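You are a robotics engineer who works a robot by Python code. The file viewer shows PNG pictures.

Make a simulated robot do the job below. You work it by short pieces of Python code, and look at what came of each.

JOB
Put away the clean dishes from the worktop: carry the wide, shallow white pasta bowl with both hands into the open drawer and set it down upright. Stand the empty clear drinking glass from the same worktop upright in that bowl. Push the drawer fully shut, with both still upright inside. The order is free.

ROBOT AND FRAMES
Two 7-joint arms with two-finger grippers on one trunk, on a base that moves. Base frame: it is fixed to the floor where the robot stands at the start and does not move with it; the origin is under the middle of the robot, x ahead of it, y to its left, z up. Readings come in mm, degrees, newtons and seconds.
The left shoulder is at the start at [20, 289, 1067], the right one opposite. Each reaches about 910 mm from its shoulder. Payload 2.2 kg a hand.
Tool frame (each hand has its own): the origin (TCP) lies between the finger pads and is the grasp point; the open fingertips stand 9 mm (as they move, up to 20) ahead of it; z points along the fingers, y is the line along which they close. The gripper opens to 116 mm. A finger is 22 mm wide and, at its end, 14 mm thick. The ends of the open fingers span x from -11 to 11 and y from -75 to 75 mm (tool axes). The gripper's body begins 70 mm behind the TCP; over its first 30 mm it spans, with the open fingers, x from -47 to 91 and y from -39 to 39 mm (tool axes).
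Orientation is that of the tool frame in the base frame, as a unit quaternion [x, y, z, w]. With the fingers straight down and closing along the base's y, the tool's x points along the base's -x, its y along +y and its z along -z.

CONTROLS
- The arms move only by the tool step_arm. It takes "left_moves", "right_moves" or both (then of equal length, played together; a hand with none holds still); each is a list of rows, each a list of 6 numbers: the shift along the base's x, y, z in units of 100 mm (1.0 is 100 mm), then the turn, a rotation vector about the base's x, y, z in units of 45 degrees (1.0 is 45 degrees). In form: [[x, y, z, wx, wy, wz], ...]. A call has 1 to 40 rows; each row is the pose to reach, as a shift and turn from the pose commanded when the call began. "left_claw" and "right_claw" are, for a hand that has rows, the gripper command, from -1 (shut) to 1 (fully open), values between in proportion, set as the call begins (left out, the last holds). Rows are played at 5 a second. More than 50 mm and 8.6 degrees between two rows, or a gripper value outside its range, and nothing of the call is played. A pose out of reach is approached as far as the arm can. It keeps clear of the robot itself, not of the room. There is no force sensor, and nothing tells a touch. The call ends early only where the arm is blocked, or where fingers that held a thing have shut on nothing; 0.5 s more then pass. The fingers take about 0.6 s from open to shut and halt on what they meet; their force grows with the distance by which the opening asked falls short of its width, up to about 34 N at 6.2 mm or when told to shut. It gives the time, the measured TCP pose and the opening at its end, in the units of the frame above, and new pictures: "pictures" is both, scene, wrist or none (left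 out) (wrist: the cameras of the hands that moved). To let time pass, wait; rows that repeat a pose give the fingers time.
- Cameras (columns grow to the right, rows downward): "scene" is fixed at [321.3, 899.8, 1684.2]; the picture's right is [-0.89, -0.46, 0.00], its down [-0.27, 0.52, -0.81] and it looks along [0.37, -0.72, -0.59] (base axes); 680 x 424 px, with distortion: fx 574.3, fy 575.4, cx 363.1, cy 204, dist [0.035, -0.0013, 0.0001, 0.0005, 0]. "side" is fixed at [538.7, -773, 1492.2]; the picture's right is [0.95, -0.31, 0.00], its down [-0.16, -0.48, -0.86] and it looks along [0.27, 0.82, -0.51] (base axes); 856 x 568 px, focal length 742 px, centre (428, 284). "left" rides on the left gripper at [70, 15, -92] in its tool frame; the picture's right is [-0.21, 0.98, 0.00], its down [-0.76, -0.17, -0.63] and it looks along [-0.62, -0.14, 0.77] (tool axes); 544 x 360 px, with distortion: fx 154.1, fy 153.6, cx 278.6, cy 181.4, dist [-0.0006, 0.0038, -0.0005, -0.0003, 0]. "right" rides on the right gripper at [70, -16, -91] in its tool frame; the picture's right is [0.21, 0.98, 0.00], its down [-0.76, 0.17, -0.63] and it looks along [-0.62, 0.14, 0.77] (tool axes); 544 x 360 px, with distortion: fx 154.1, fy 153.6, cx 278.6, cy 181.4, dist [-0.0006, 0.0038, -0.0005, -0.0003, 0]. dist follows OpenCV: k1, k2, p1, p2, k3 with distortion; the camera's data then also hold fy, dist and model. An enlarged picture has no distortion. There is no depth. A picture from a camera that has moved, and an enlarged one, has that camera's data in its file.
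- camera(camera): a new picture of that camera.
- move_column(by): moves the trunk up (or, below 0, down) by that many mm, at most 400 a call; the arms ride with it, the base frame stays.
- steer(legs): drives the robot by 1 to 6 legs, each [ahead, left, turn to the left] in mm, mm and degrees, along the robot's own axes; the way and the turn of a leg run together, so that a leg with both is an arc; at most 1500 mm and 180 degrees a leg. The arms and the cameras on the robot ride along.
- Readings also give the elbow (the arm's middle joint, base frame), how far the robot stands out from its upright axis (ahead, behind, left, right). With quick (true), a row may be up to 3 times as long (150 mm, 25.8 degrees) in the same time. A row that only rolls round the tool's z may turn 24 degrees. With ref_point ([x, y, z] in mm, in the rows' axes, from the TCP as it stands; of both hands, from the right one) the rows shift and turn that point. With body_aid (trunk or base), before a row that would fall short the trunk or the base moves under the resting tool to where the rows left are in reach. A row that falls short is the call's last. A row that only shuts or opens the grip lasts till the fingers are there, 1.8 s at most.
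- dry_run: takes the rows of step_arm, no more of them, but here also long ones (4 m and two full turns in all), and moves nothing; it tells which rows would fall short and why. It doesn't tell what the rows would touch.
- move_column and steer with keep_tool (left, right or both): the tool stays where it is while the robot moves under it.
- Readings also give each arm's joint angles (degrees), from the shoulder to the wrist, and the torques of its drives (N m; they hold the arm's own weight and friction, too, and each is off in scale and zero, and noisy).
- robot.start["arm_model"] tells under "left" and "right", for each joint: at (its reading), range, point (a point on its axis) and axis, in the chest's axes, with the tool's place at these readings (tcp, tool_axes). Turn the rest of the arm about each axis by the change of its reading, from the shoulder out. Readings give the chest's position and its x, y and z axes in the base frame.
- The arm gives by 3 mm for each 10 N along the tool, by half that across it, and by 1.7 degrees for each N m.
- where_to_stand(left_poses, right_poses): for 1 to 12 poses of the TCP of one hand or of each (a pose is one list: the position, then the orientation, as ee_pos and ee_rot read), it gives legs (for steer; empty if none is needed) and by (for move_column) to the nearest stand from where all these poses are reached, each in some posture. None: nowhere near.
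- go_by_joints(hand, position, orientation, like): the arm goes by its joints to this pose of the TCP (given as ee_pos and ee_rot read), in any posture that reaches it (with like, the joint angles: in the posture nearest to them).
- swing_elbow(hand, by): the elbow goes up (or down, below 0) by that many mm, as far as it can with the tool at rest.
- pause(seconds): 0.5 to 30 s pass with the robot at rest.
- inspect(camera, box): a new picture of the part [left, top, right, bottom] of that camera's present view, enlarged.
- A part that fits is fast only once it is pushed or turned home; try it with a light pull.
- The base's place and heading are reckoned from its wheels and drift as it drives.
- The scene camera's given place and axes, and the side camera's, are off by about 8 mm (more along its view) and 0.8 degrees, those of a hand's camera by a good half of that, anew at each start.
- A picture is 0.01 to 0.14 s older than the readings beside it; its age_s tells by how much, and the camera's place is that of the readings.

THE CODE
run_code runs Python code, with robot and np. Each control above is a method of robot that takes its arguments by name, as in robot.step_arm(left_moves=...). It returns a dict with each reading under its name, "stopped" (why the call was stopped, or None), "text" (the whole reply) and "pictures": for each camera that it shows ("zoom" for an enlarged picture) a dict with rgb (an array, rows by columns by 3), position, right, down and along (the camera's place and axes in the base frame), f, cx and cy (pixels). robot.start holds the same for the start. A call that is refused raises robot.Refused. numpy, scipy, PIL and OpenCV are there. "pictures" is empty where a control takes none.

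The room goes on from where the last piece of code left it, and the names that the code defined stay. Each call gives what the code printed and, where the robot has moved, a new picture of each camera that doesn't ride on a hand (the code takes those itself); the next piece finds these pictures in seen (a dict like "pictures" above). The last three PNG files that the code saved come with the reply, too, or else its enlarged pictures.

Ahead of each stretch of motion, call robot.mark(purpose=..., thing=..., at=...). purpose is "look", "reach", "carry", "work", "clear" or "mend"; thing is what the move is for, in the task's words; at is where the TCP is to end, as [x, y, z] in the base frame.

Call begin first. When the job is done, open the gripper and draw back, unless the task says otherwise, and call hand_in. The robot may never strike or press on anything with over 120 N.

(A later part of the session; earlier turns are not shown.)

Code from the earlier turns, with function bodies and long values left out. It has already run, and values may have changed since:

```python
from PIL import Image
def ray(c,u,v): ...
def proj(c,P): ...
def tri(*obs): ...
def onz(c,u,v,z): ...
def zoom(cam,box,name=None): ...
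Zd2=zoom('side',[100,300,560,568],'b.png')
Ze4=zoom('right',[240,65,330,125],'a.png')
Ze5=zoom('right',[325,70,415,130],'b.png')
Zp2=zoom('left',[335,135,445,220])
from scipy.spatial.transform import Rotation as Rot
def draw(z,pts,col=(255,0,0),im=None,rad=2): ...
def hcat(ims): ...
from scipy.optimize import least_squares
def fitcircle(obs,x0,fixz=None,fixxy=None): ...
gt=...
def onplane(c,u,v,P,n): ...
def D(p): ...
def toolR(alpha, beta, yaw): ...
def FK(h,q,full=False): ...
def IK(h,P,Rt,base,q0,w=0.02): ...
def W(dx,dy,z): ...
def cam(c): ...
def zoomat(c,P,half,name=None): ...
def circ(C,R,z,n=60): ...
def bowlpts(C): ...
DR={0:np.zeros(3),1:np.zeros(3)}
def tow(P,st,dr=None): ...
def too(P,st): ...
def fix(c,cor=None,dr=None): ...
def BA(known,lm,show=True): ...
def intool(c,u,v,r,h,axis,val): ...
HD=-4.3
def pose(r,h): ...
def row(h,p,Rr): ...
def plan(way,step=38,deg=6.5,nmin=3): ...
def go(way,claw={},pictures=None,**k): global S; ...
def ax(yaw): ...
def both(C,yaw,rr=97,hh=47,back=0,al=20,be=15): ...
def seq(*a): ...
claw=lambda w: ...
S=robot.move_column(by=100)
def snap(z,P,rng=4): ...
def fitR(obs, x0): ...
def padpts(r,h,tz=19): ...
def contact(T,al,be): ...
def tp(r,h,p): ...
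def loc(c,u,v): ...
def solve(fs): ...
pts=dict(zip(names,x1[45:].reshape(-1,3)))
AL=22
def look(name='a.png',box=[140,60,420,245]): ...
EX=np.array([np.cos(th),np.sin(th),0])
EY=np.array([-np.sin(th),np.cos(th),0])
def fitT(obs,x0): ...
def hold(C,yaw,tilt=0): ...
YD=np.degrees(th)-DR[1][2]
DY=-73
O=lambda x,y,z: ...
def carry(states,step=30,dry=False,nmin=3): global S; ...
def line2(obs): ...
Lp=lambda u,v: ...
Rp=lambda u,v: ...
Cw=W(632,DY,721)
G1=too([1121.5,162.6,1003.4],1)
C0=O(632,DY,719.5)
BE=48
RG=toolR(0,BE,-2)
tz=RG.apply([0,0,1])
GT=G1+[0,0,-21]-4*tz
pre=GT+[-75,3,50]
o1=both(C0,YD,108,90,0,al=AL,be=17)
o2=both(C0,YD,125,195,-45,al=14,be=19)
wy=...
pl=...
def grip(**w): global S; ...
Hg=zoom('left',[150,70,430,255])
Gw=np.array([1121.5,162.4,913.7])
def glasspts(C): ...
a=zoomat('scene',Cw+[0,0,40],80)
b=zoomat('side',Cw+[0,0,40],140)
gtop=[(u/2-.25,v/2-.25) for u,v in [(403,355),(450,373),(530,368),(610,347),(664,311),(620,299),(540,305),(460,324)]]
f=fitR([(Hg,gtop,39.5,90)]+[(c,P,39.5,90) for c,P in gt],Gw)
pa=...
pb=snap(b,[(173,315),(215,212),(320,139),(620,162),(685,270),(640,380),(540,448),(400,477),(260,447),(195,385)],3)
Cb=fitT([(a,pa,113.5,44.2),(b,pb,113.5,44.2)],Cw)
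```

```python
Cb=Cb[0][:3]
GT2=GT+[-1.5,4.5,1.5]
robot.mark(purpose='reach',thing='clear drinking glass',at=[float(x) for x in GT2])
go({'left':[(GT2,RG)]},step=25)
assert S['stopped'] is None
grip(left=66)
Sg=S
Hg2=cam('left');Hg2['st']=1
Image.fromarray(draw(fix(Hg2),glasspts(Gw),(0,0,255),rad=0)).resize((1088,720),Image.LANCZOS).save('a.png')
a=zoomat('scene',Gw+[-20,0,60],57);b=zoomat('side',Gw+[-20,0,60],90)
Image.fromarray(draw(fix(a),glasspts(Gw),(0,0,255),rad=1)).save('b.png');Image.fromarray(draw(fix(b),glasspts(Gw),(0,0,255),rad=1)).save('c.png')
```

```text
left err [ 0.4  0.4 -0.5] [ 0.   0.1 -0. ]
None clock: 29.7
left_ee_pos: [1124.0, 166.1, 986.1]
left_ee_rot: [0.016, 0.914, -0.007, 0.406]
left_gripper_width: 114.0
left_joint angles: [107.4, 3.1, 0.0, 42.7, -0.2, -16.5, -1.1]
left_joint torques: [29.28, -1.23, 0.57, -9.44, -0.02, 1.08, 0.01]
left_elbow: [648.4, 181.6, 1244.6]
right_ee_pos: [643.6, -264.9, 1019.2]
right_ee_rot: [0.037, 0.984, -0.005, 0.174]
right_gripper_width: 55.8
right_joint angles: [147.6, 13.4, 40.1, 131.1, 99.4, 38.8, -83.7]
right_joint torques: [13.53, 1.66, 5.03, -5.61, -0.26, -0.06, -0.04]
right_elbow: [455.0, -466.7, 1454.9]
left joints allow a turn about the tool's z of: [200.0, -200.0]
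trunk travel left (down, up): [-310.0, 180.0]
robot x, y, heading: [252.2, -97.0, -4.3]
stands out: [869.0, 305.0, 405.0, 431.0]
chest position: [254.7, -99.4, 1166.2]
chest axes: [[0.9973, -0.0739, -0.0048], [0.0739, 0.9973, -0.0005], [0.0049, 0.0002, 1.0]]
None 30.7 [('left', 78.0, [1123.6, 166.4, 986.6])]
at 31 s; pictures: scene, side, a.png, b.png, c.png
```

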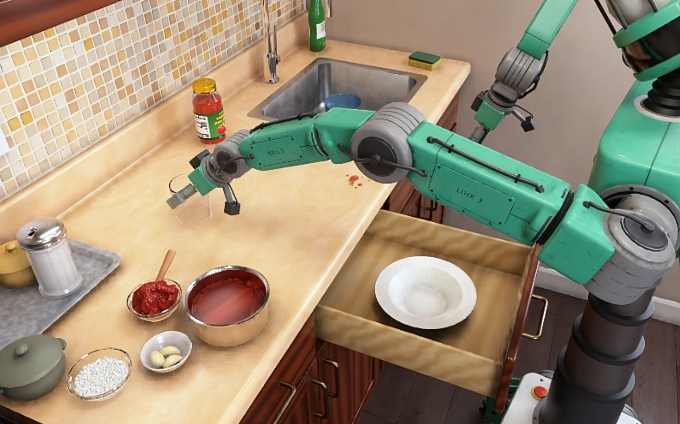

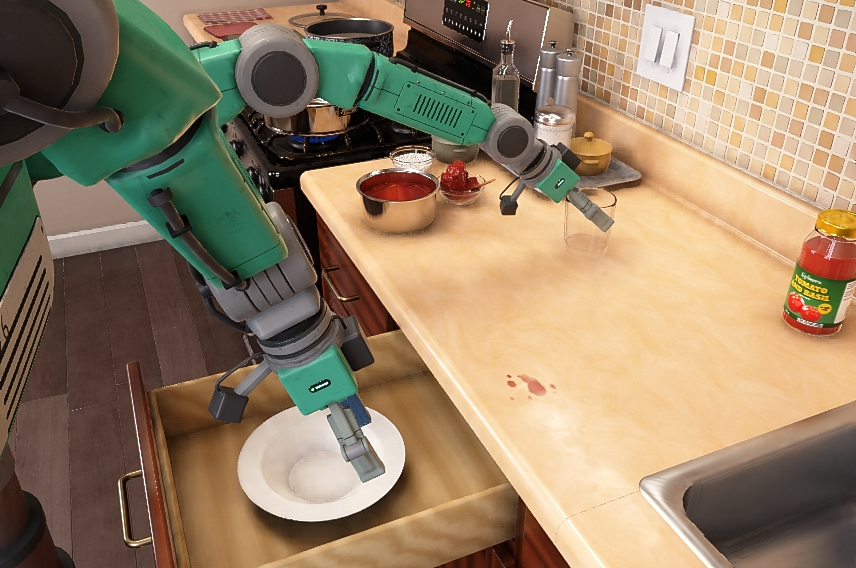

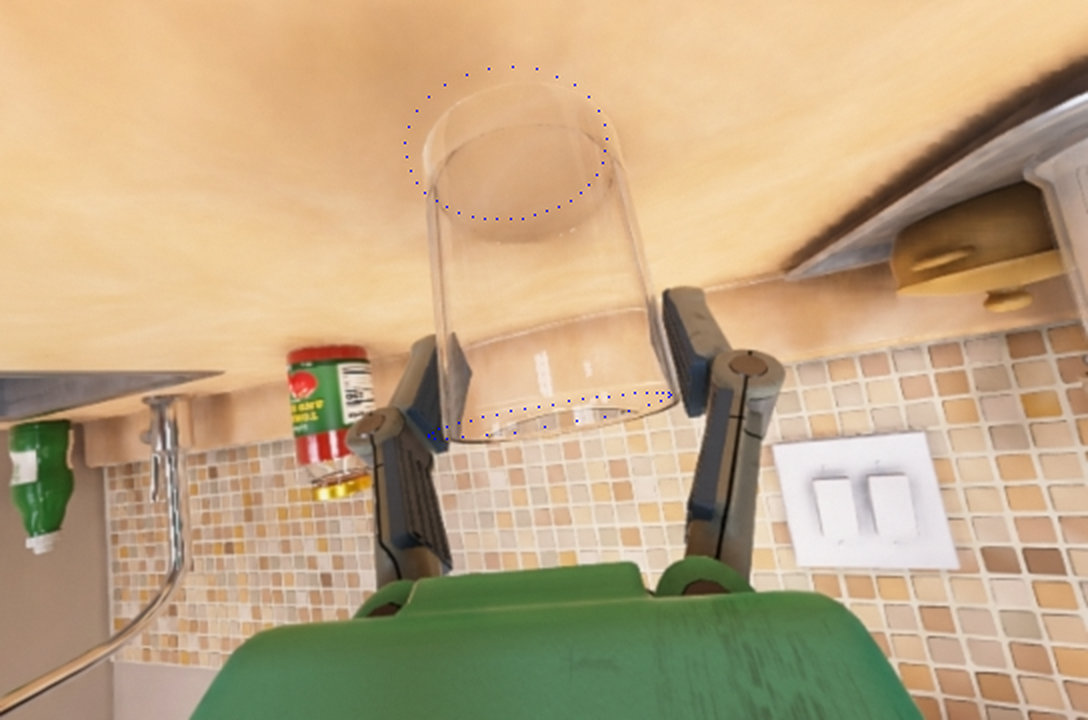

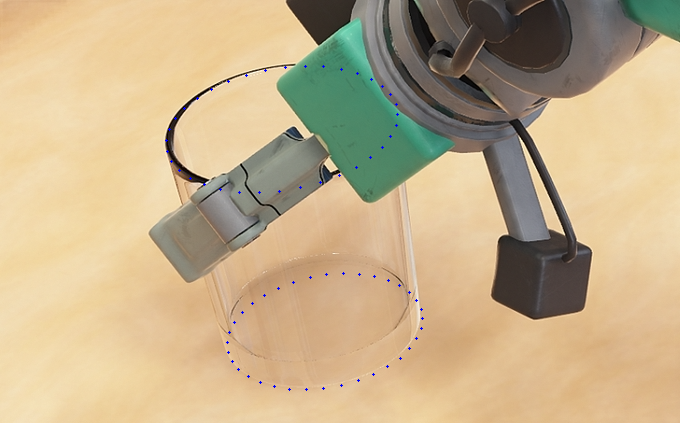

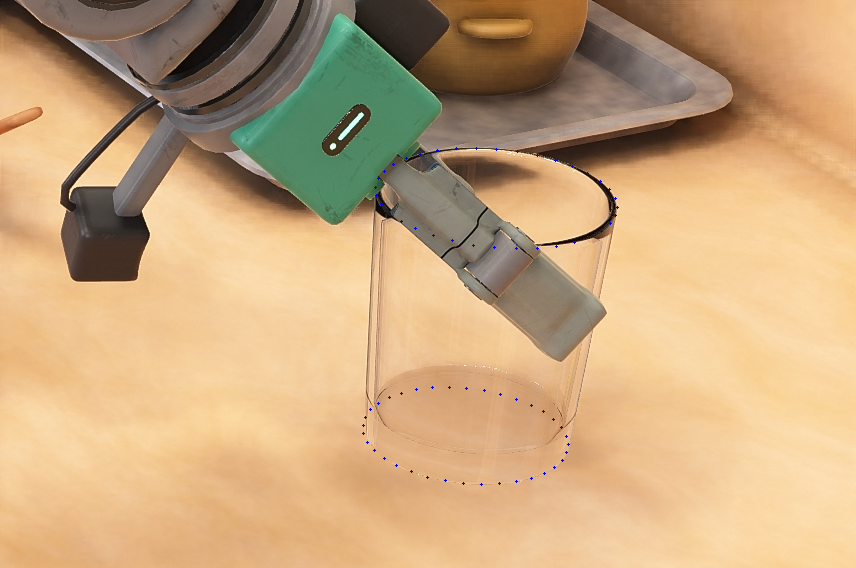

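```python
YG=0;RP=toolR(0,BE,YG)
PT=np.array([645-4.5,-14.5,796.])
w={'left':[(GT2+[-8,0,42],RG),(O(750,-45,1020),RP),(PT+[24,2,125],RP),(PT+[0,0,28],RP)]}
tx=robot.dry_run(**plan(w,step=34))['text'];print(tx);assert 'every row' in tx
robot.mark(purpose='carry',thing='clear drinking glass',at=[float(x) for x in PT])
go(w,step=34)
Hg3=cam('left');Hg3['st']=1
Image.fromarray(draw(fix(Hg3),bowlpts(Cb),(0,0,255),rad=0)).resize((1088,720),Image.LANCZOS).save('a.png')
Gp=Cb+[0,0,6+26]
a=zoomat('scene',Gp+[-20,0,30],75);b=zoomat('side',Gp+[-20,0,30],130)
Image.fromarray(draw(fix(a),glasspts(Gp),(0,0,255),rad=1)).save('b.png');Image.fromarray(draw(fix(b),glasspts(Gp),(0,0,255),rad=1)).save('c.png')
```

```text
every row is in reach
left err [-1.   3.   0.1] [ 0.  -0.  -0.4]
None clock: 36.2
left_ee_pos: [639.5, -11.5, 824.1]
left_ee_rot: [0.003, 0.914, -0.001, 0.407]
left_gripper_width: 78.0
left_joint angles: [108.7, -10.4, 31.2, 132.4, 35.2, 79.8, -12.9]
left_joint torques: [18.53, 2.41, 3.86, 0.86, -0.37, 1.3, 0.04]
left_elbow: [627.9, 79.1, 1255.5]
right_ee_pos: [644.6, -265.7, 1018.6]
right_ee_rot: [0.037, 0.984, -0.005, 0.173]
right_gripper_width: 55.8
right_joint angles: [147.4, 13.4, 40.0, 130.9, 99.5, 38.8, -83.8]
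right_joint torques: [13.84, 1.46, 4.87, -5.43, -0.28, -0.05, -0.01]
right_elbow: [458.5, -469.8, 1453.8]
left joints allow a turn about the tool's z of: [30.0, -330.0]
trunk travel left (down, up): [-310.0, 180.0]
robot x, y, heading: [252.1, -97.0, -4.3]
stands out: [450.0, 305.0, 355.0, 432.0]
chest position: [253.2, -100.2, 1165.8]
chest axes: [[0.9973, -0.0739, -0.0038], [0.0739, 0.9973, 0.0007], [0.0038, -0.001, 1.0]]
at 36 s; pictures: scene, side, a.png, b.png, c.png
```

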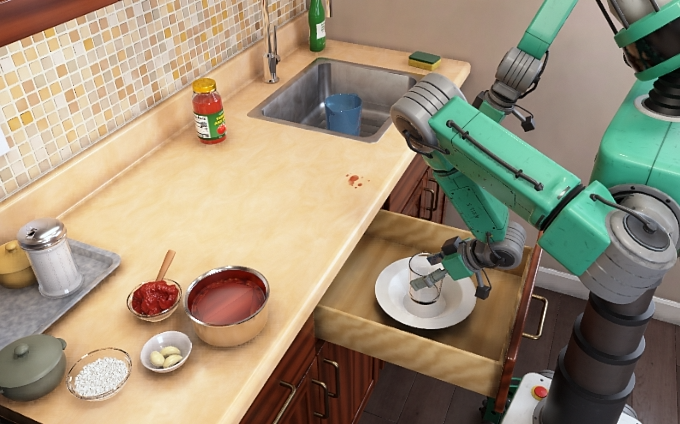

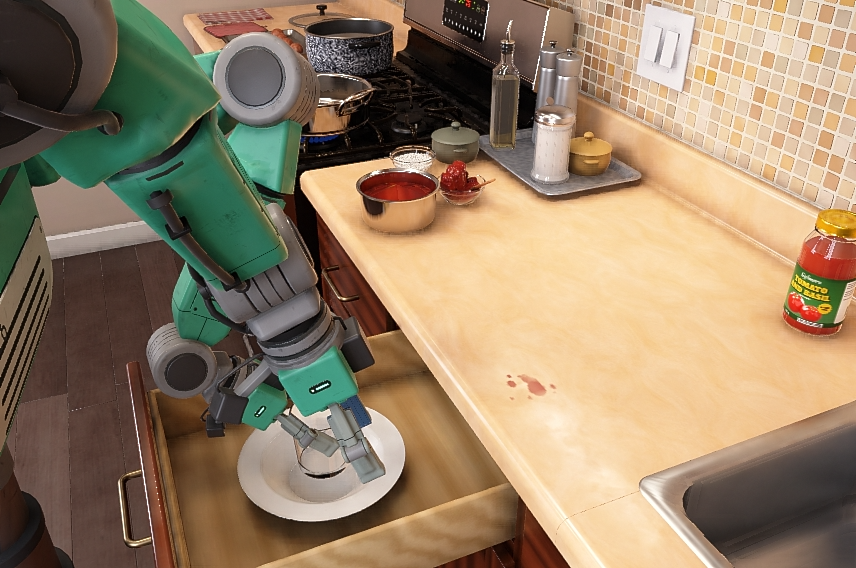

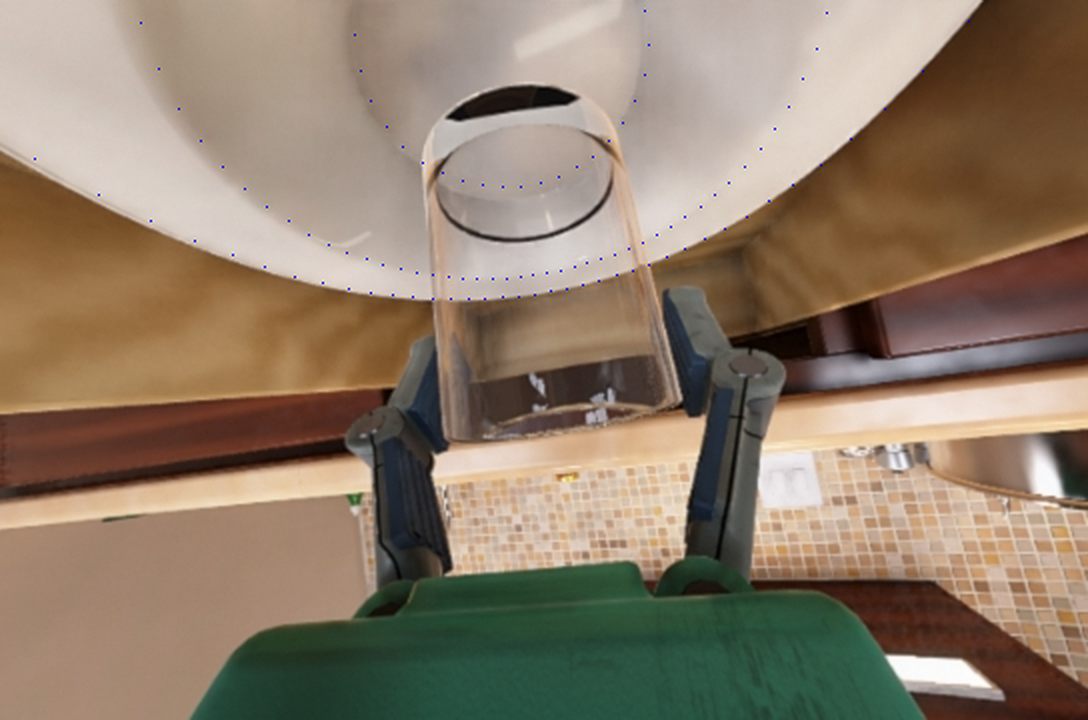

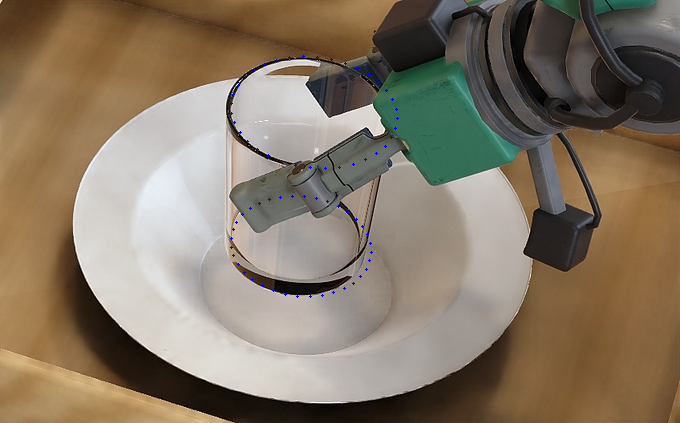

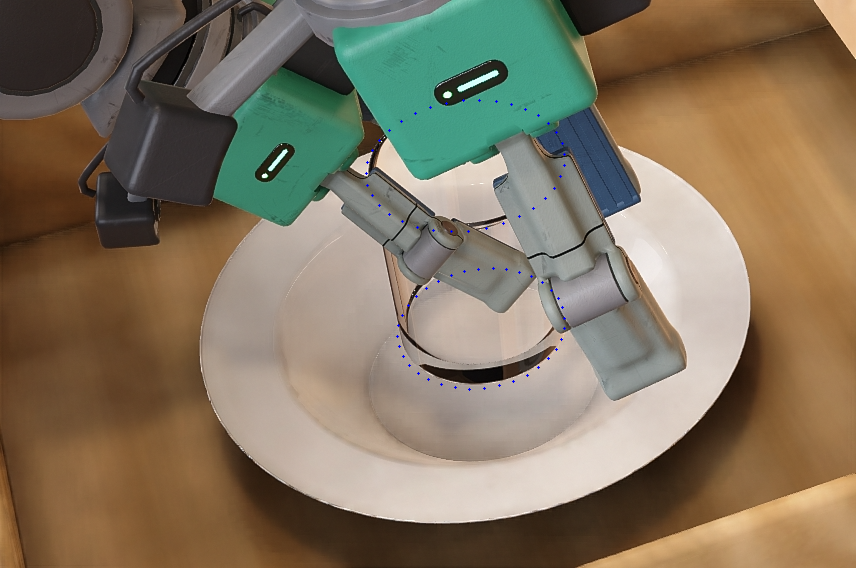

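```python
PT2=PT+[-.5,-2.5,-1.5]
robot.mark(purpose='carry',thing='clear drinking glass',at=[float(x) for x in PT2])
go({'left':[(PT2,RP)]},nmin=6)
Hg3=cam('left');Hg3['st']=1
Image.fromarray(draw(fix(Hg3),bowlpts(Cb),(0,0,255),rad=0)).resize((1088,720),Image.LANCZOS).save('a.png')
Gp=Cb+[0,0,6]
a=zoomat('scene',Gp+[-20,0,40],75);b=zoomat('side',Gp+[-20,0,40],130)
Image.fromarray(draw(fix(a),glasspts(Gp),(0,0,255),rad=1)).save('b.png');Image.fromarray(draw(fix(b),glasspts(Gp),(0,0,255),rad=1)).save('c.png')
```

```text
left err [-1.1  0.8  3.5] [ 0.1 -0.3 -0.5]
None clock: 37.7
left_ee_pos: [638.9, -16.2, 798.0]
left_ee_rot: [0.004, 0.912, -0.001, 0.409]
left_gripper_width: 78.0
left_joint angles: [102.8, -8.9, 31.0, 128.9, 32.9, 82.5, -15.4]
left_joint torques: [12.94, 0.81, 2.94, 2.0, 0.3, -0.76, 0.02]
left_elbow: [637.7, 90.4, 1219.1]
right_ee_pos: [642.3, -266.0, 1018.2]
right_ee_rot: [0.036, 0.984, -0.005, 0.174]
right_gripper_width: 55.8
right_joint angles: [147.5, 13.4, 40.0, 130.8, 99.6, 38.8, -84.0]
right_joint torques: [13.85, 1.95, 4.88, -5.96, -0.28, -0.02, -0.03]
right_elbow: [456.8, -470.3, 1457.9]
left joints allow a turn about the tool's z of: [40.0, -320.0]
trunk travel left (down, up): [-310.0, 180.0]
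robot x, y, heading: [252.2, -97.0, -4.3]
stands out: [456.0, 305.0, 353.0, 433.0]
chest position: [251.7, -102.4, 1166.2]
chest axes: [[0.9973, -0.0739, -0.003], [0.0739, 0.9973, 0.001], [0.0029, -0.0012, 1.0]]
at 38 s; pictures: scene, side, a.png, b.png, c.png
```

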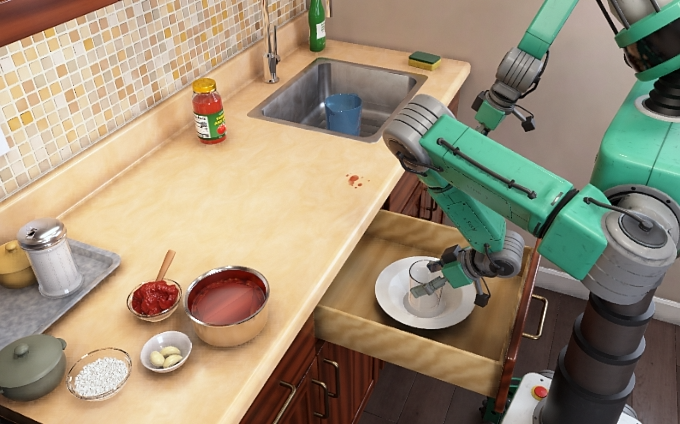

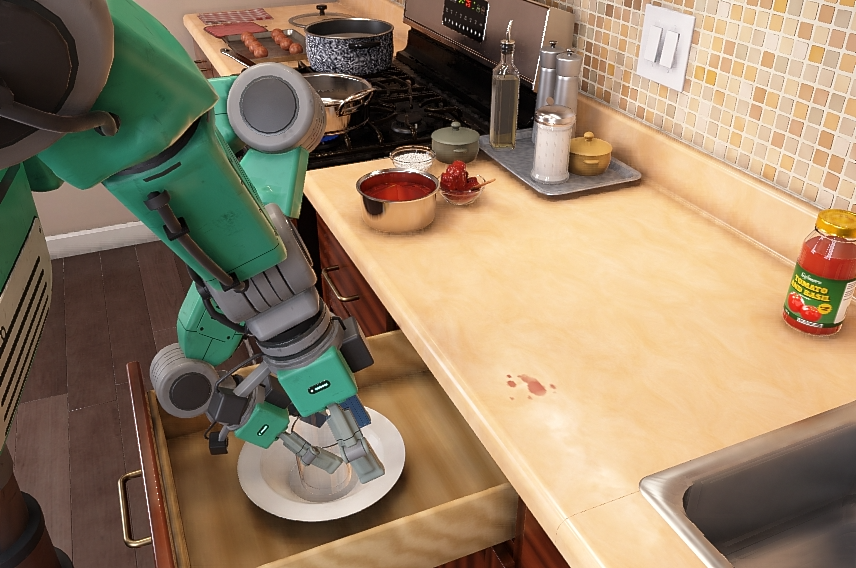

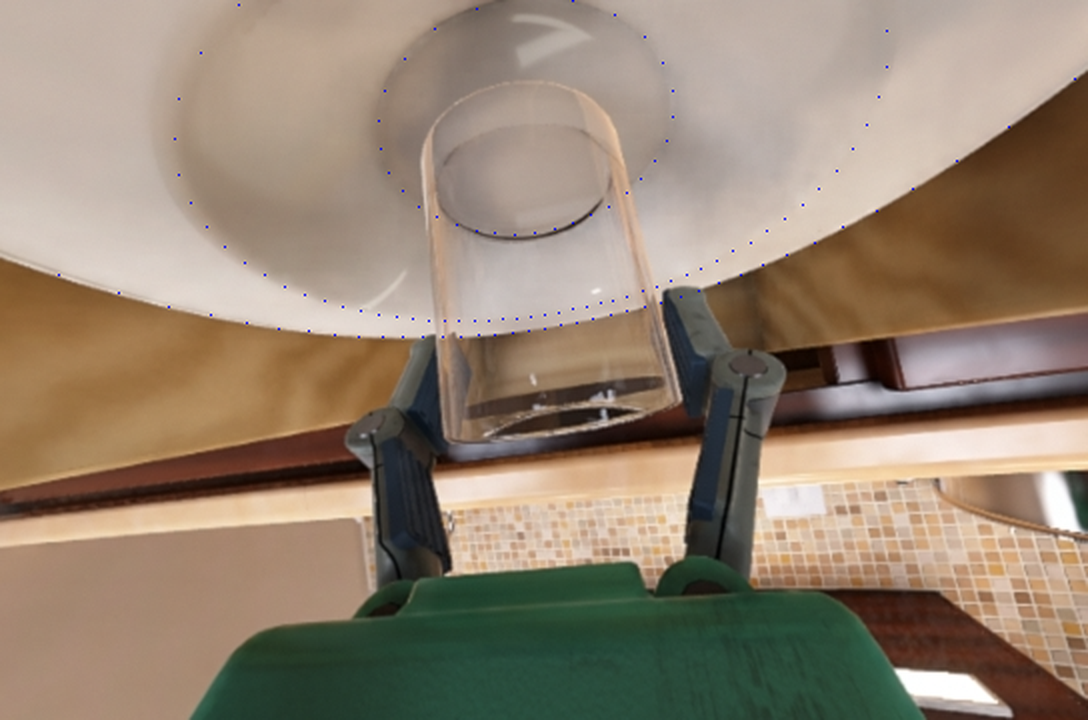

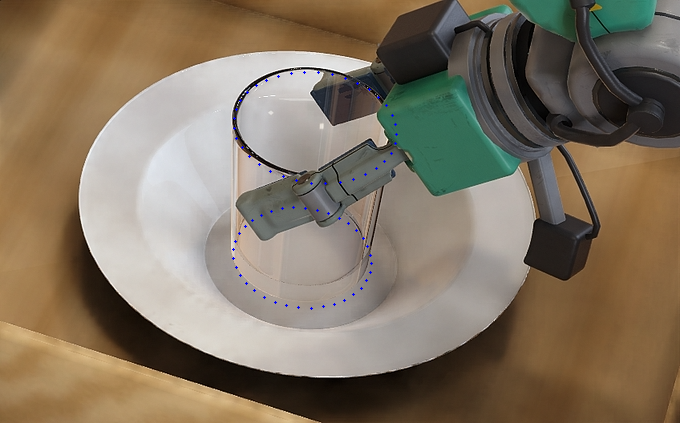

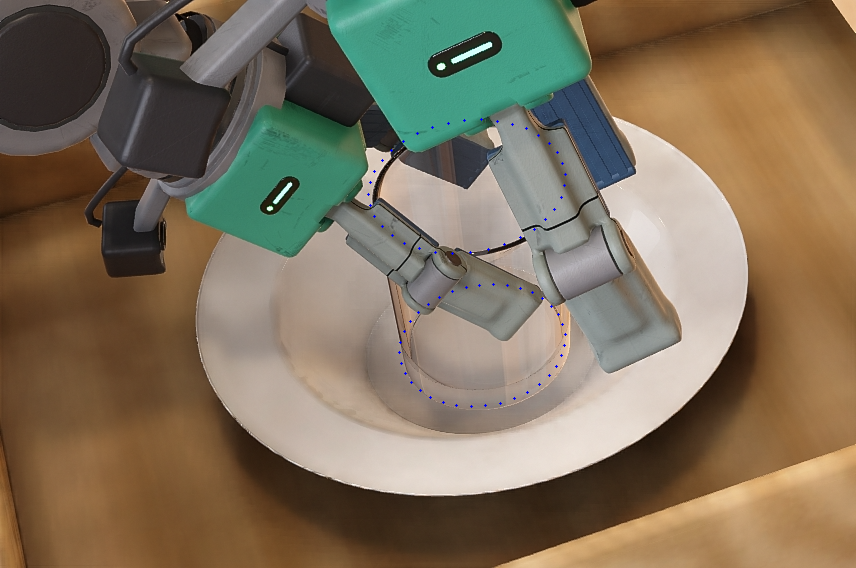

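```python
UP=PT2+[18,0,122]
w={'left':[(PT2+[0,0,60],RP),(UP,RP)]}
tx=robot.dry_run(**plan(w,step=30))['text'];print(tx);assert 'every row' in tx
robot.mark(purpose='clear',thing='clear drinking glass',at=[float(x) for x in UP])
grip(left=116)
assert S['left_gripper_width']>105
go(w,step=30)
Hg4=cam('left');Hg4['st']=1
Image.fromarray(Hg4['rgb']).resize((1088,720),Image.LANCZOS).save('a.png')
a=zoomat('scene',Gp+[-20,0,40],75)
Image.fromarray(draw(fix(a),glasspts(Gp),(0,0,255),rad=1)).save('b.png')
Zc=zoom('scene',[235,290,415,402],'c.png');Zc['cam']='scene'
```

```text
every row is in reach
None 38.5 [('left', 114.1, [638.0, -17.0, 794.3])]
left err [-0.7  0.2  1.9] [ 0.1 -0.1  0. ]
None clock: 40.3
left_ee_pos: [657.3, -16.8, 918.4]
left_ee_rot: [0.0, 0.913, 0.001, 0.407]
left_gripper_width: 114.1
left_joint angles: [122.7, -1.5, 41.0, 138.0, 44.7, 75.0, -23.9]
left_joint torques: [16.53, 2.58, 4.42, -0.77, -0.42, 0.9, 0.01]
left_elbow: [605.8, 132.2, 1341.4]
right_ee_pos: [643.5, -266.8, 1019.9]
right_ee_rot: [0.036, 0.984, -0.005, 0.174]
right_gripper_width: 55.8
right_joint angles: [147.5, 13.5, 40.0, 130.8, 99.6, 38.9, -84.1]
right_joint torques: [13.79, 1.7, 4.9, -5.61, -0.23, -0.02, 0.02]
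right_elbow: [453.3, -470.3, 1455.8]
left joints allow a turn about the tool's z of: [50.0, -330.0]
trunk travel left (down, up): [-310.0, 180.0]
robot x, y, heading: [252.1, -97.0, -4.3]
stands out: [423.0, 305.0, 356.0, 433.0]
chest position: [252.1, -102.0, 1166.0]
chest axes: [[0.9973, -0.0739, -0.0035], [0.0739, 0.9973, 0.0006], [0.0034, -0.0009, 1.0]]
at 40 s; pictures: scene, side, a.png, b.png, c.png
```

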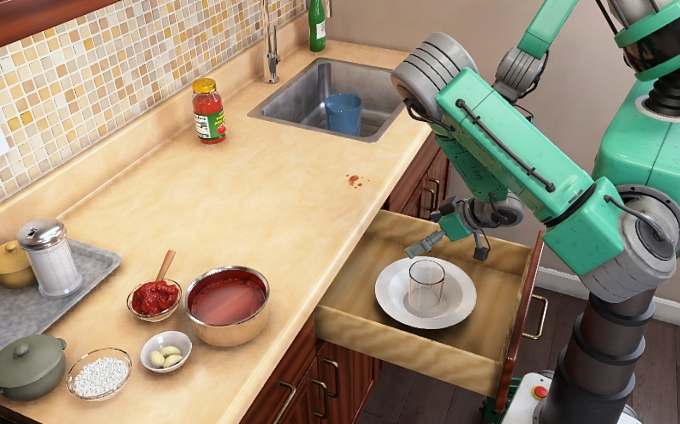

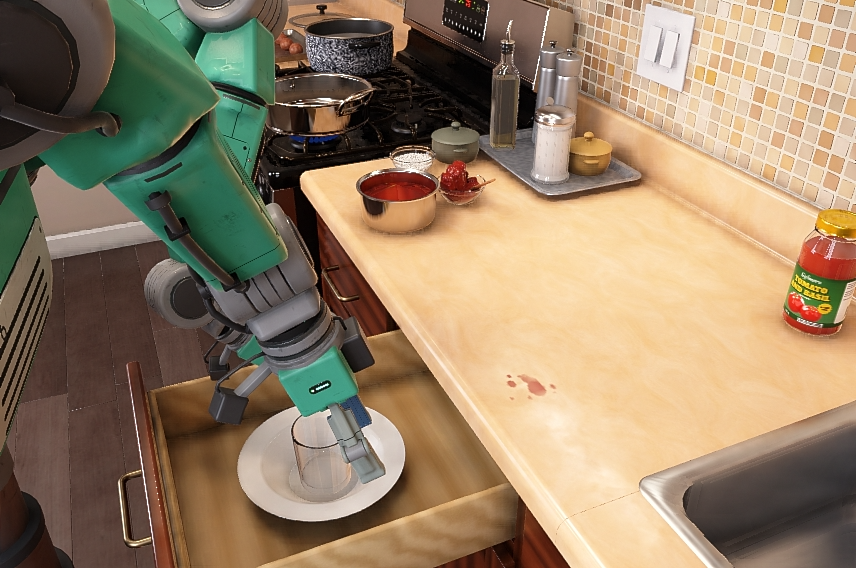

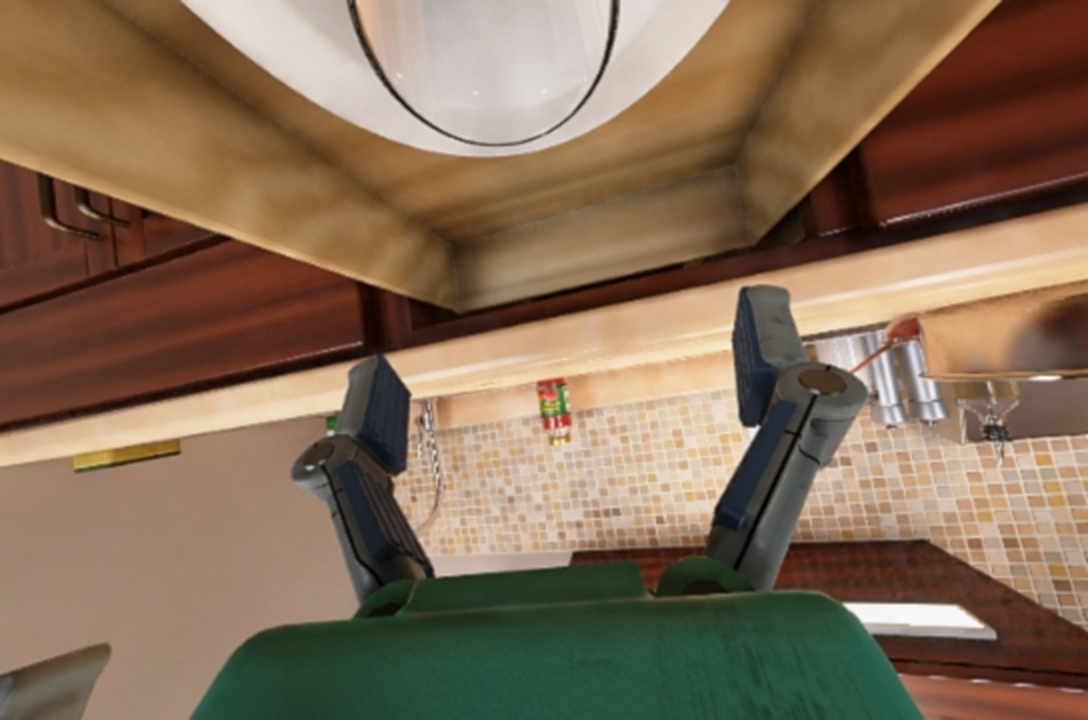

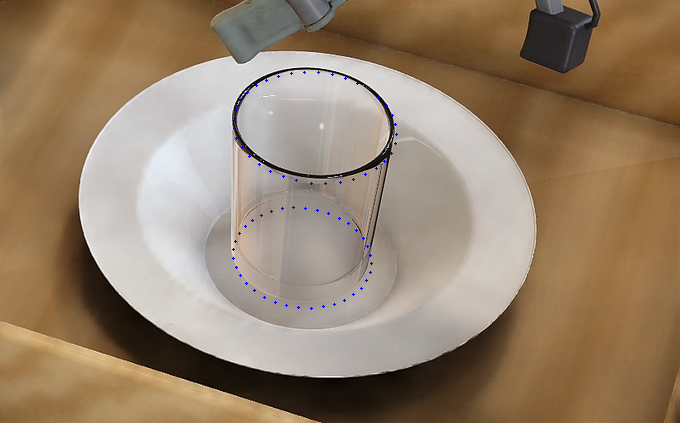

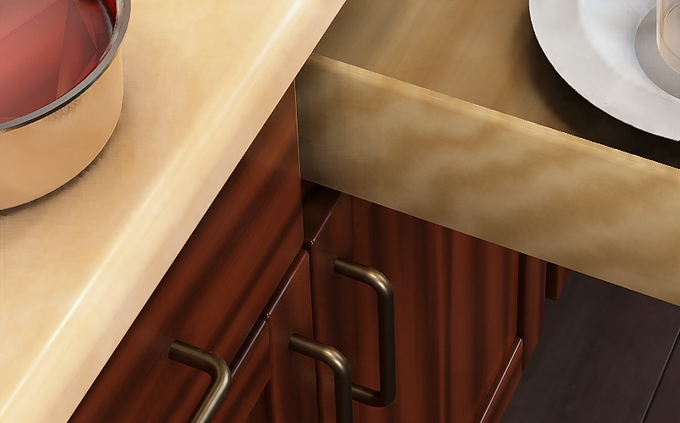

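```python
def T(*o): 
    p,e=tri(*[(fix(c),u,v) for c,u,v in o]);return D(p),e
print('rail corner',T((Hg3,415,173),(Hg4,403,120)))
print('neighbour corner',T((Hg3,448.5,194),(Hg4,439,113)))
print('neighbour handle foot',T((Zc,172,350),(Zd2,482,64),(Zp2,98,85)))
print('neighbour handle bend',T((Zc,220,372),(Zd2,450,67),(Zp2,98,53)))
print('own handle foot',T((Ze5,120,121),(Ze4,400,120))[0], D(onplane(Ze5,120,121,pts['hL'],EY)),D(onz(fix(Ze5),120,121,776)),D(onz(fix(Ze4),400,120,776)))
print('glass top',fitR([(a,[(233,118),(305,67),(394,127),(320,178),(260,157),(370,87)],39.5,0),(Hg4,[(174,3),(195,48),(247,73),(295,45),(310,3)],39.5,0)],Gp+[0,0,90]))
for x in (815,825): print([D(onplane(c,u/2,v/2,W(x,0,0),EX)) for c,u,v in [(Hg4,600,286),(Hg4,420,326),(Hg4,800,241),(Hg3,790,351)]])
```

```text
rail corner (array([942.6, 166.4, 815.4]), [3.3, 3.3])
neighbour corner (array([820.3, 141.8, 852. ]), [0.2, 0.2])
neighbour handle foot (array([811.9, 278.4, 772.9]), [0.6, 0.8, 1.2])
neighbour handle bend (array([781.2, 280.9, 774.6]), [1.5, 0.9, 1.2])
own handle foot [ 351.7 -225.3 1315.6] [411.6 -19.2 786.3] [412.7 -15.2 776. ] [ 412.4 -133.3  776. ]
glass top (array([640.5, -15.3, 816.8]), np.float64(0.79), np.float64(1.64))
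[array([815. , -62.9, 849.8]), array([ 815. , -244.1,  848. ]), array([815. ,  89.8, 851. ]), array([815. ,  75.3, 811.1])]
[array([825. , -63.3, 846.9]), array([ 825. , -251.4,  845.1]), array([825. ,  95.1, 848.2]), array([825. ,  79.6, 811.4])]
at 40 s; pictures: none, as the robot has not moved
```

```python
robot.mark(purpose='reach',thing='drawer',at=[float(x) for x in O(375,DY,820)])
S=robot.steer(legs=[[-275,-65,0]]);print(S['stopped'],S['text'])
CMD={h:pose(S,h) for h in('left','right')}
print(D(tow(CMD['left'][0],1)))
Hq=cam('left');Hq['st']=1
Image.fromarray(draw(fix(Hq),np.vstack([bowlpts(Cb),circ([640.5,-15.3],39.5,816.8,30)]),(0,0,255),rad=0)).resize((1088,720),Image.LANCZOS).save('a.png')
pp=tow(padpts(S,'left',7),1)
a=zoomat('scene',pp.mean(0),70);b=zoomat('side',pp.mean(0),110)
Image.fromarray(draw(fix(a),pp)).save('b.png');Image.fromarray(draw(fix(b),pp)).save('c.png')
```

```text
None clock: 42.9
left_ee_pos: [372.8, -61.2, 917.0]
left_ee_rot: [0.001, 0.913, 0.0, 0.407]
left_gripper_width: 114.1
left_joint angles: [122.6, -1.6, 41.0, 137.9, 44.7, 75.0, -23.9]
left_joint torques: [16.91, 2.38, 4.36, -1.08, -0.37, 0.91, -0.01]
left_elbow: [319.7, 87.1, 1342.6]
right_ee_pos: [357.3, -311.8, 1018.5]
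right_ee_rot: [0.036, 0.984, -0.005, 0.174]
right_gripper_width: 55.8
right_joint angles: [147.5, 13.6, 40.0, 130.8, 99.6, 38.8, -84.1]
right_joint torques: [14.03, 1.87, 4.95, -5.74, -0.22, -0.01, -0.01]
right_elbow: [169.8, -515.9, 1456.9]
trunk travel left (down, up): [-310.0, 180.0]
robot x, y, heading: [-36.3, -141.0, -4.2]
stands out: [424.0, 299.0, 356.0, 433.0]
chest position: [-32.2, -145.3, 1164.4]
chest axes: [[0.9972, -0.0743, -0.0038], [0.0743, 0.9972, 0.0006], [0.0037, -0.0009, 1.0]]
[358.9 -92.1 917. ]
at 43 s; pictures: scene, side, a.png, b.png, c.png
```

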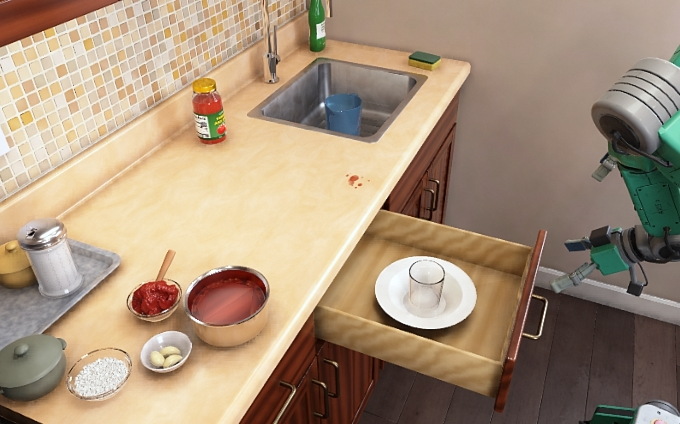

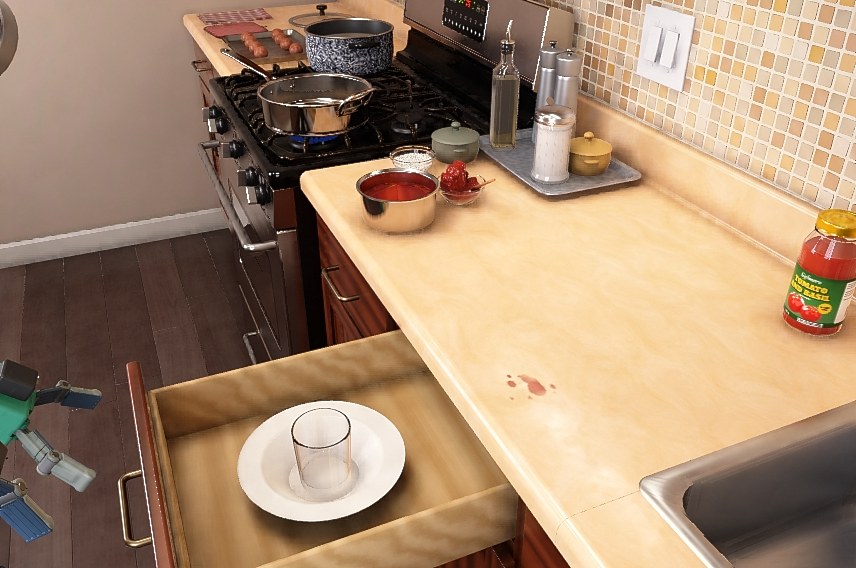

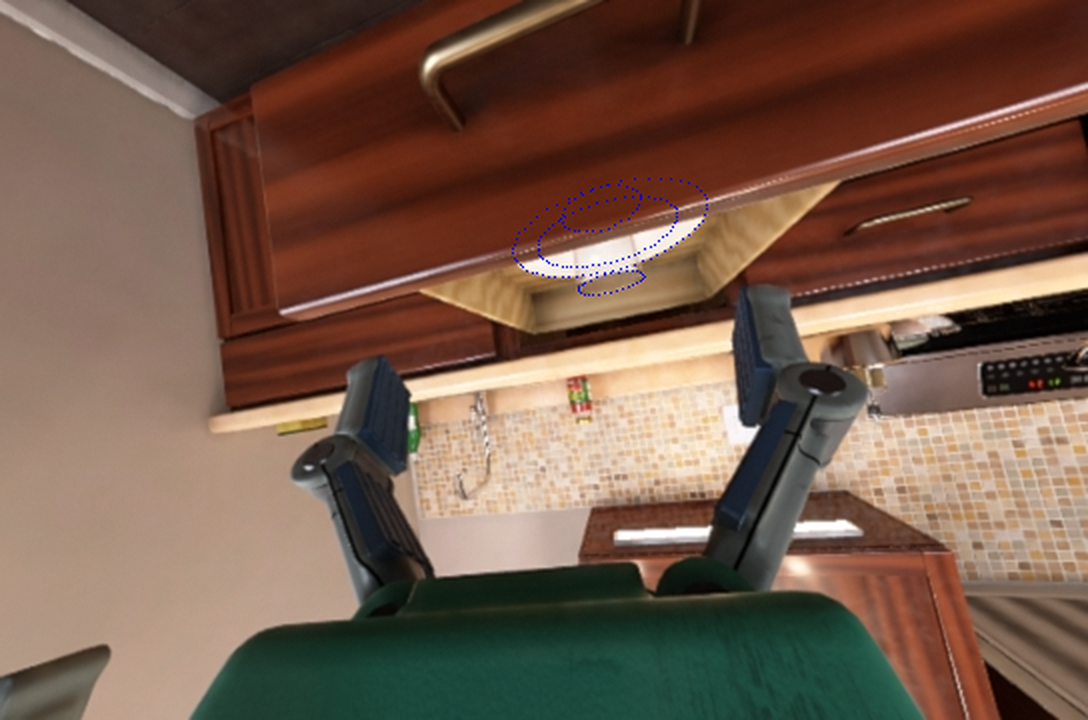

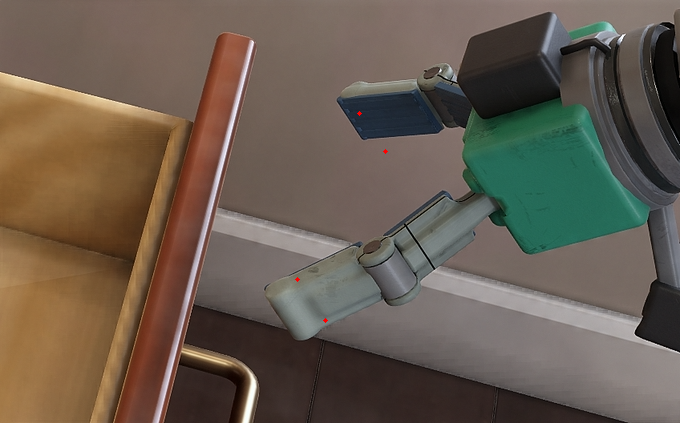

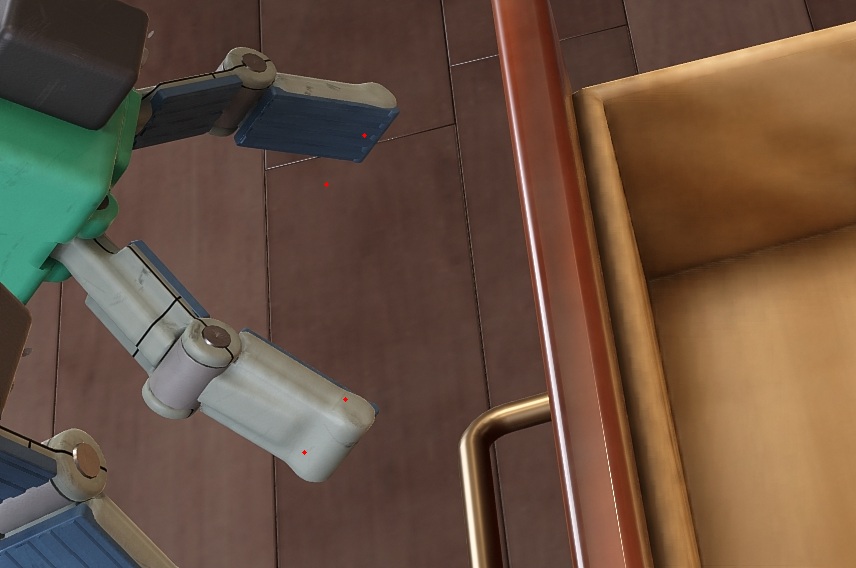

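```python
P_=padpts(S,'left',7)
ob=[(a,362,140,P_[0]),(a,337,97,P_[1]),(b,360,163,P_[2]),(b,399,108,P_[3])]
def res(x):
    r=[]
    for c,u,v,P in ob:
        o,d=ray(fix(c),u,v);w=P+x-o;r+=list(w-d*(w@d))
    return r
s=least_squares(res,[0,0,0]);print(s.x.round(1),np.abs(s.fun).max())
DR[2]=np.array([s.x[0],s.x[1],0]);Hq['st']=2
print('handle feet',[D(onz(fix(Hq),u/2,v/2,776)) for u,v in [(459,127),(689,41)]],'panel top',[D(onz(fix(c),u,v,850)) for c,u,v in [(b,500,50),(b,578,560),(a,252,50),(a,162,415)]])
O2=lambda x,y,z: too(W(x,y,z),2)
RK=toolR(0,58,0)
w={'left':[(O2(372,-76,818),RK),(O2(800,-76,818),RK)]}
print(robot.dry_run(**plan(w,step=25))['text'])
q=S['left_joint angles']
for x in (372,500,650,800):
    q,e=IK('left',O2(x,-76,818),RK,list(S['chest position'])+[HD],q);print(x,q.round(0),round(e,1),D(Rot.from_euler('z',HD,degrees=True).apply(FK('left',q,True)[2][3])+S['chest position']))
```

```text
[3.4 4.4 4.9] 0.8105755265105472
handle feet [array([ 421.2, -135.5,  776. ]), array([423.1, -14.2, 776. ])] panel top [array([412.9,  86.8, 850. ]), array([ 411.5, -163.7,  850. ]), array([ 413.2, -268.8,  850. ]), array([413.3, -15.1, 850. ])]
every row is in reach
372 [102. -10.  28. 129.  29.  91. -12.] 0.0 [ 355.     6.7 1215.2]
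500 [107.  -4.  23. 114.  24.  70. -19.] 0.0 [ 362.9   46.6 1243.9]
650 [104.  -1.  19.  87.  25.  47. -28.] 0.0 [ 370.9   63.1 1224.1]
800 [ 88.  -5.  13.  40.  51.  18. -56.] 0.0 [ 368.7   44.1 1124.5]
at 43 s; pictures: scene, side
```

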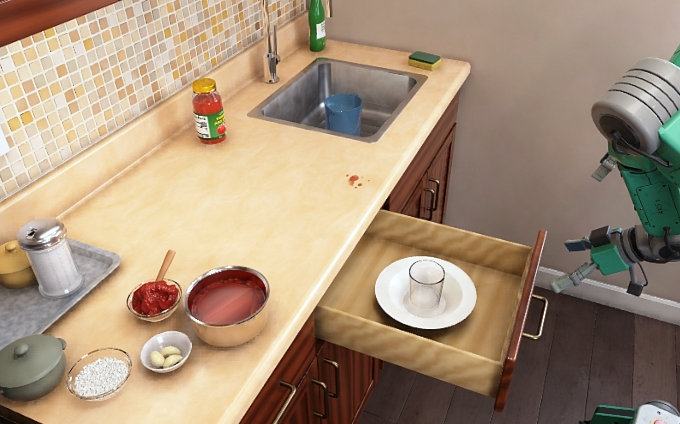

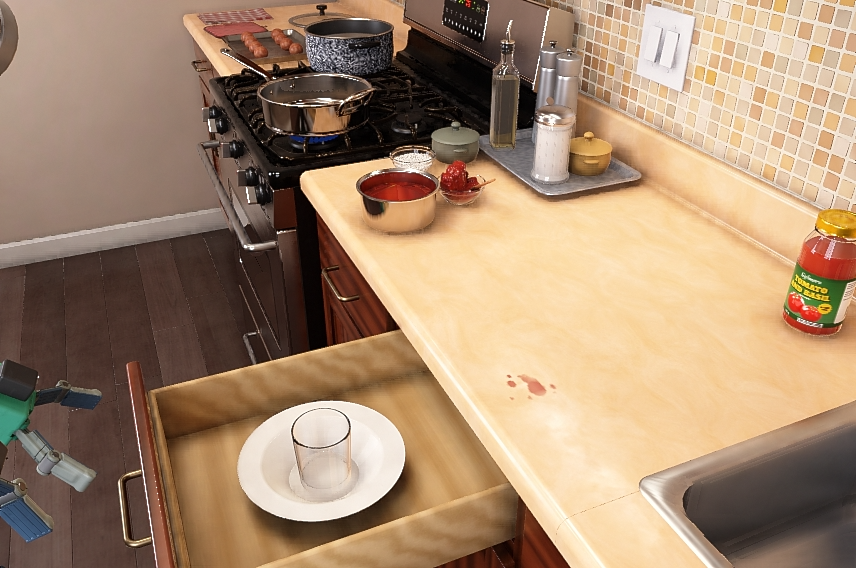

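```python
ZP=814
p0=O2(374,-78,ZP)
robot.mark(purpose='reach',thing='drawer',at=[float(x) for x in p0])
go({'left':[(p0,RK)]},claw={'left':-1},step=26)
assert S['stopped'] is None
v=np.array([4,6,7,7,8,11,15,19]+[22]*12+[19,15,11,7,3],float);xs=374+np.cumsum(v)/v.sum()*(775-374)
robot.mark(purpose='work',thing='drawer',at=[float(x) for x in O2(792,-78,ZP)])
def push(xs):
    global S
    S=robot.step_arm(left_moves=[[float(t) for t in row('left',O2(x,-78,ZP),RK)] for x in xs])
    CMD['left']=(O2(xs[-1],-78,ZP),RK);print(S['stopped'],D(tow(S['left_ee_pos'],2)),S['text'])
push(xs)
Hq=cam('left');Image.fromarray(Hq['rgb']).resize((1088,720),Image.LANCZOS).save('a.png')
a=zoom('scene',[235,260,445,391],'b.png');a['cam']='scene'
b=zoomat('right',W(800,-78,800),110,'c.png')
```

```text
left err [-1.1 -1.2  1.4] [0.1 0.  0.2]
None clock: 44.5
left_ee_pos: [375.0, -48.9, 815.4]
left_ee_rot: [-0.001, 0.875, 0.002, 0.485]
left_gripper_width: 0.0
left_joint angles: [102.8, -11.6, 27.2, 128.9, 30.3, 90.9, -10.5]
left_joint torques: [16.83, 1.36, 3.85, 1.02, -0.13, 1.09, -0.04]
left_elbow: [349.4, 30.3, 1216.6]
right_ee_pos: [356.9, -311.9, 1018.6]
right_ee_rot: [0.036, 0.984, -0.005, 0.174]
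right_gripper_width: 55.8
right_joint angles: [147.5, 13.5, 40.0, 130.9, 99.6, 38.9, -84.1]
right_joint torques: [13.57, 1.63, 4.82, -5.66, -0.3, -0.04, -0.03]
right_elbow: [169.8, -515.9, 1456.9]
left joints allow a turn about the tool's z of: [30.0, -320.0]
trunk travel left (down, up): [-310.0, 180.0]
robot x, y, heading: [-36.2, -140.9, -4.2]
stands out: [455.0, 299.0, 355.0, 433.0]
chest position: [-32.3, -145.5, 1164.5]
chest axes: [[0.9972, -0.0743, -0.0036], [0.0743, 0.9972, 0.0008], [0.0035, -0.0011, 1.0]]
None [771.6 -78.8 815.4] clock: 49.8
left_ee_pos: [772.1, -12.0, 815.4]
left_ee_rot: [-0.001, 0.875, 0.001, 0.484]
left_gripper_width: 0.0
left_joint angles: [94.1, -5.4, 11.0, 53.9, 38.1, 24.0, -39.2]
left_joint torques: [30.08, 2.02, 1.09, -10.82, -0.58, 1.68, 0.0]
left_elbow: [363.8, 76.8, 1160.4]
right_ee_pos: [356.3, -311.2, 1019.6]
right_ee_rot: [0.036, 0.984, -0.006, 0.174]
right_gripper_width: 55.8
right_joint angles: [147.6, 13.6, 40.1, 130.9, 99.8, 39.0, -84.2]
right_joint torques: [14.44, 1.94, 4.97, -5.55, -0.24, -0.03, 0.01]
right_elbow: [168.4, -516.3, 1454.4]
left joints allow a turn about the tool's z of: [190.0, -310.0]
trunk travel left (down, up): [-310.0, 180.0]
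robot x, y, heading: [-36.3, -140.9, -4.2]
stands out: [821.0, 298.0, 351.0, 433.0]
chest position: [-31.3, -145.8, 1163.8]
chest axes: [[0.9972, -0.0743, -0.0035], [0.0743, 0.9972, 0.0004], [0.0034, -0.0007, 1.0]]
at 50 s; pictures: scene, side, a.png, b.png, c.png
```

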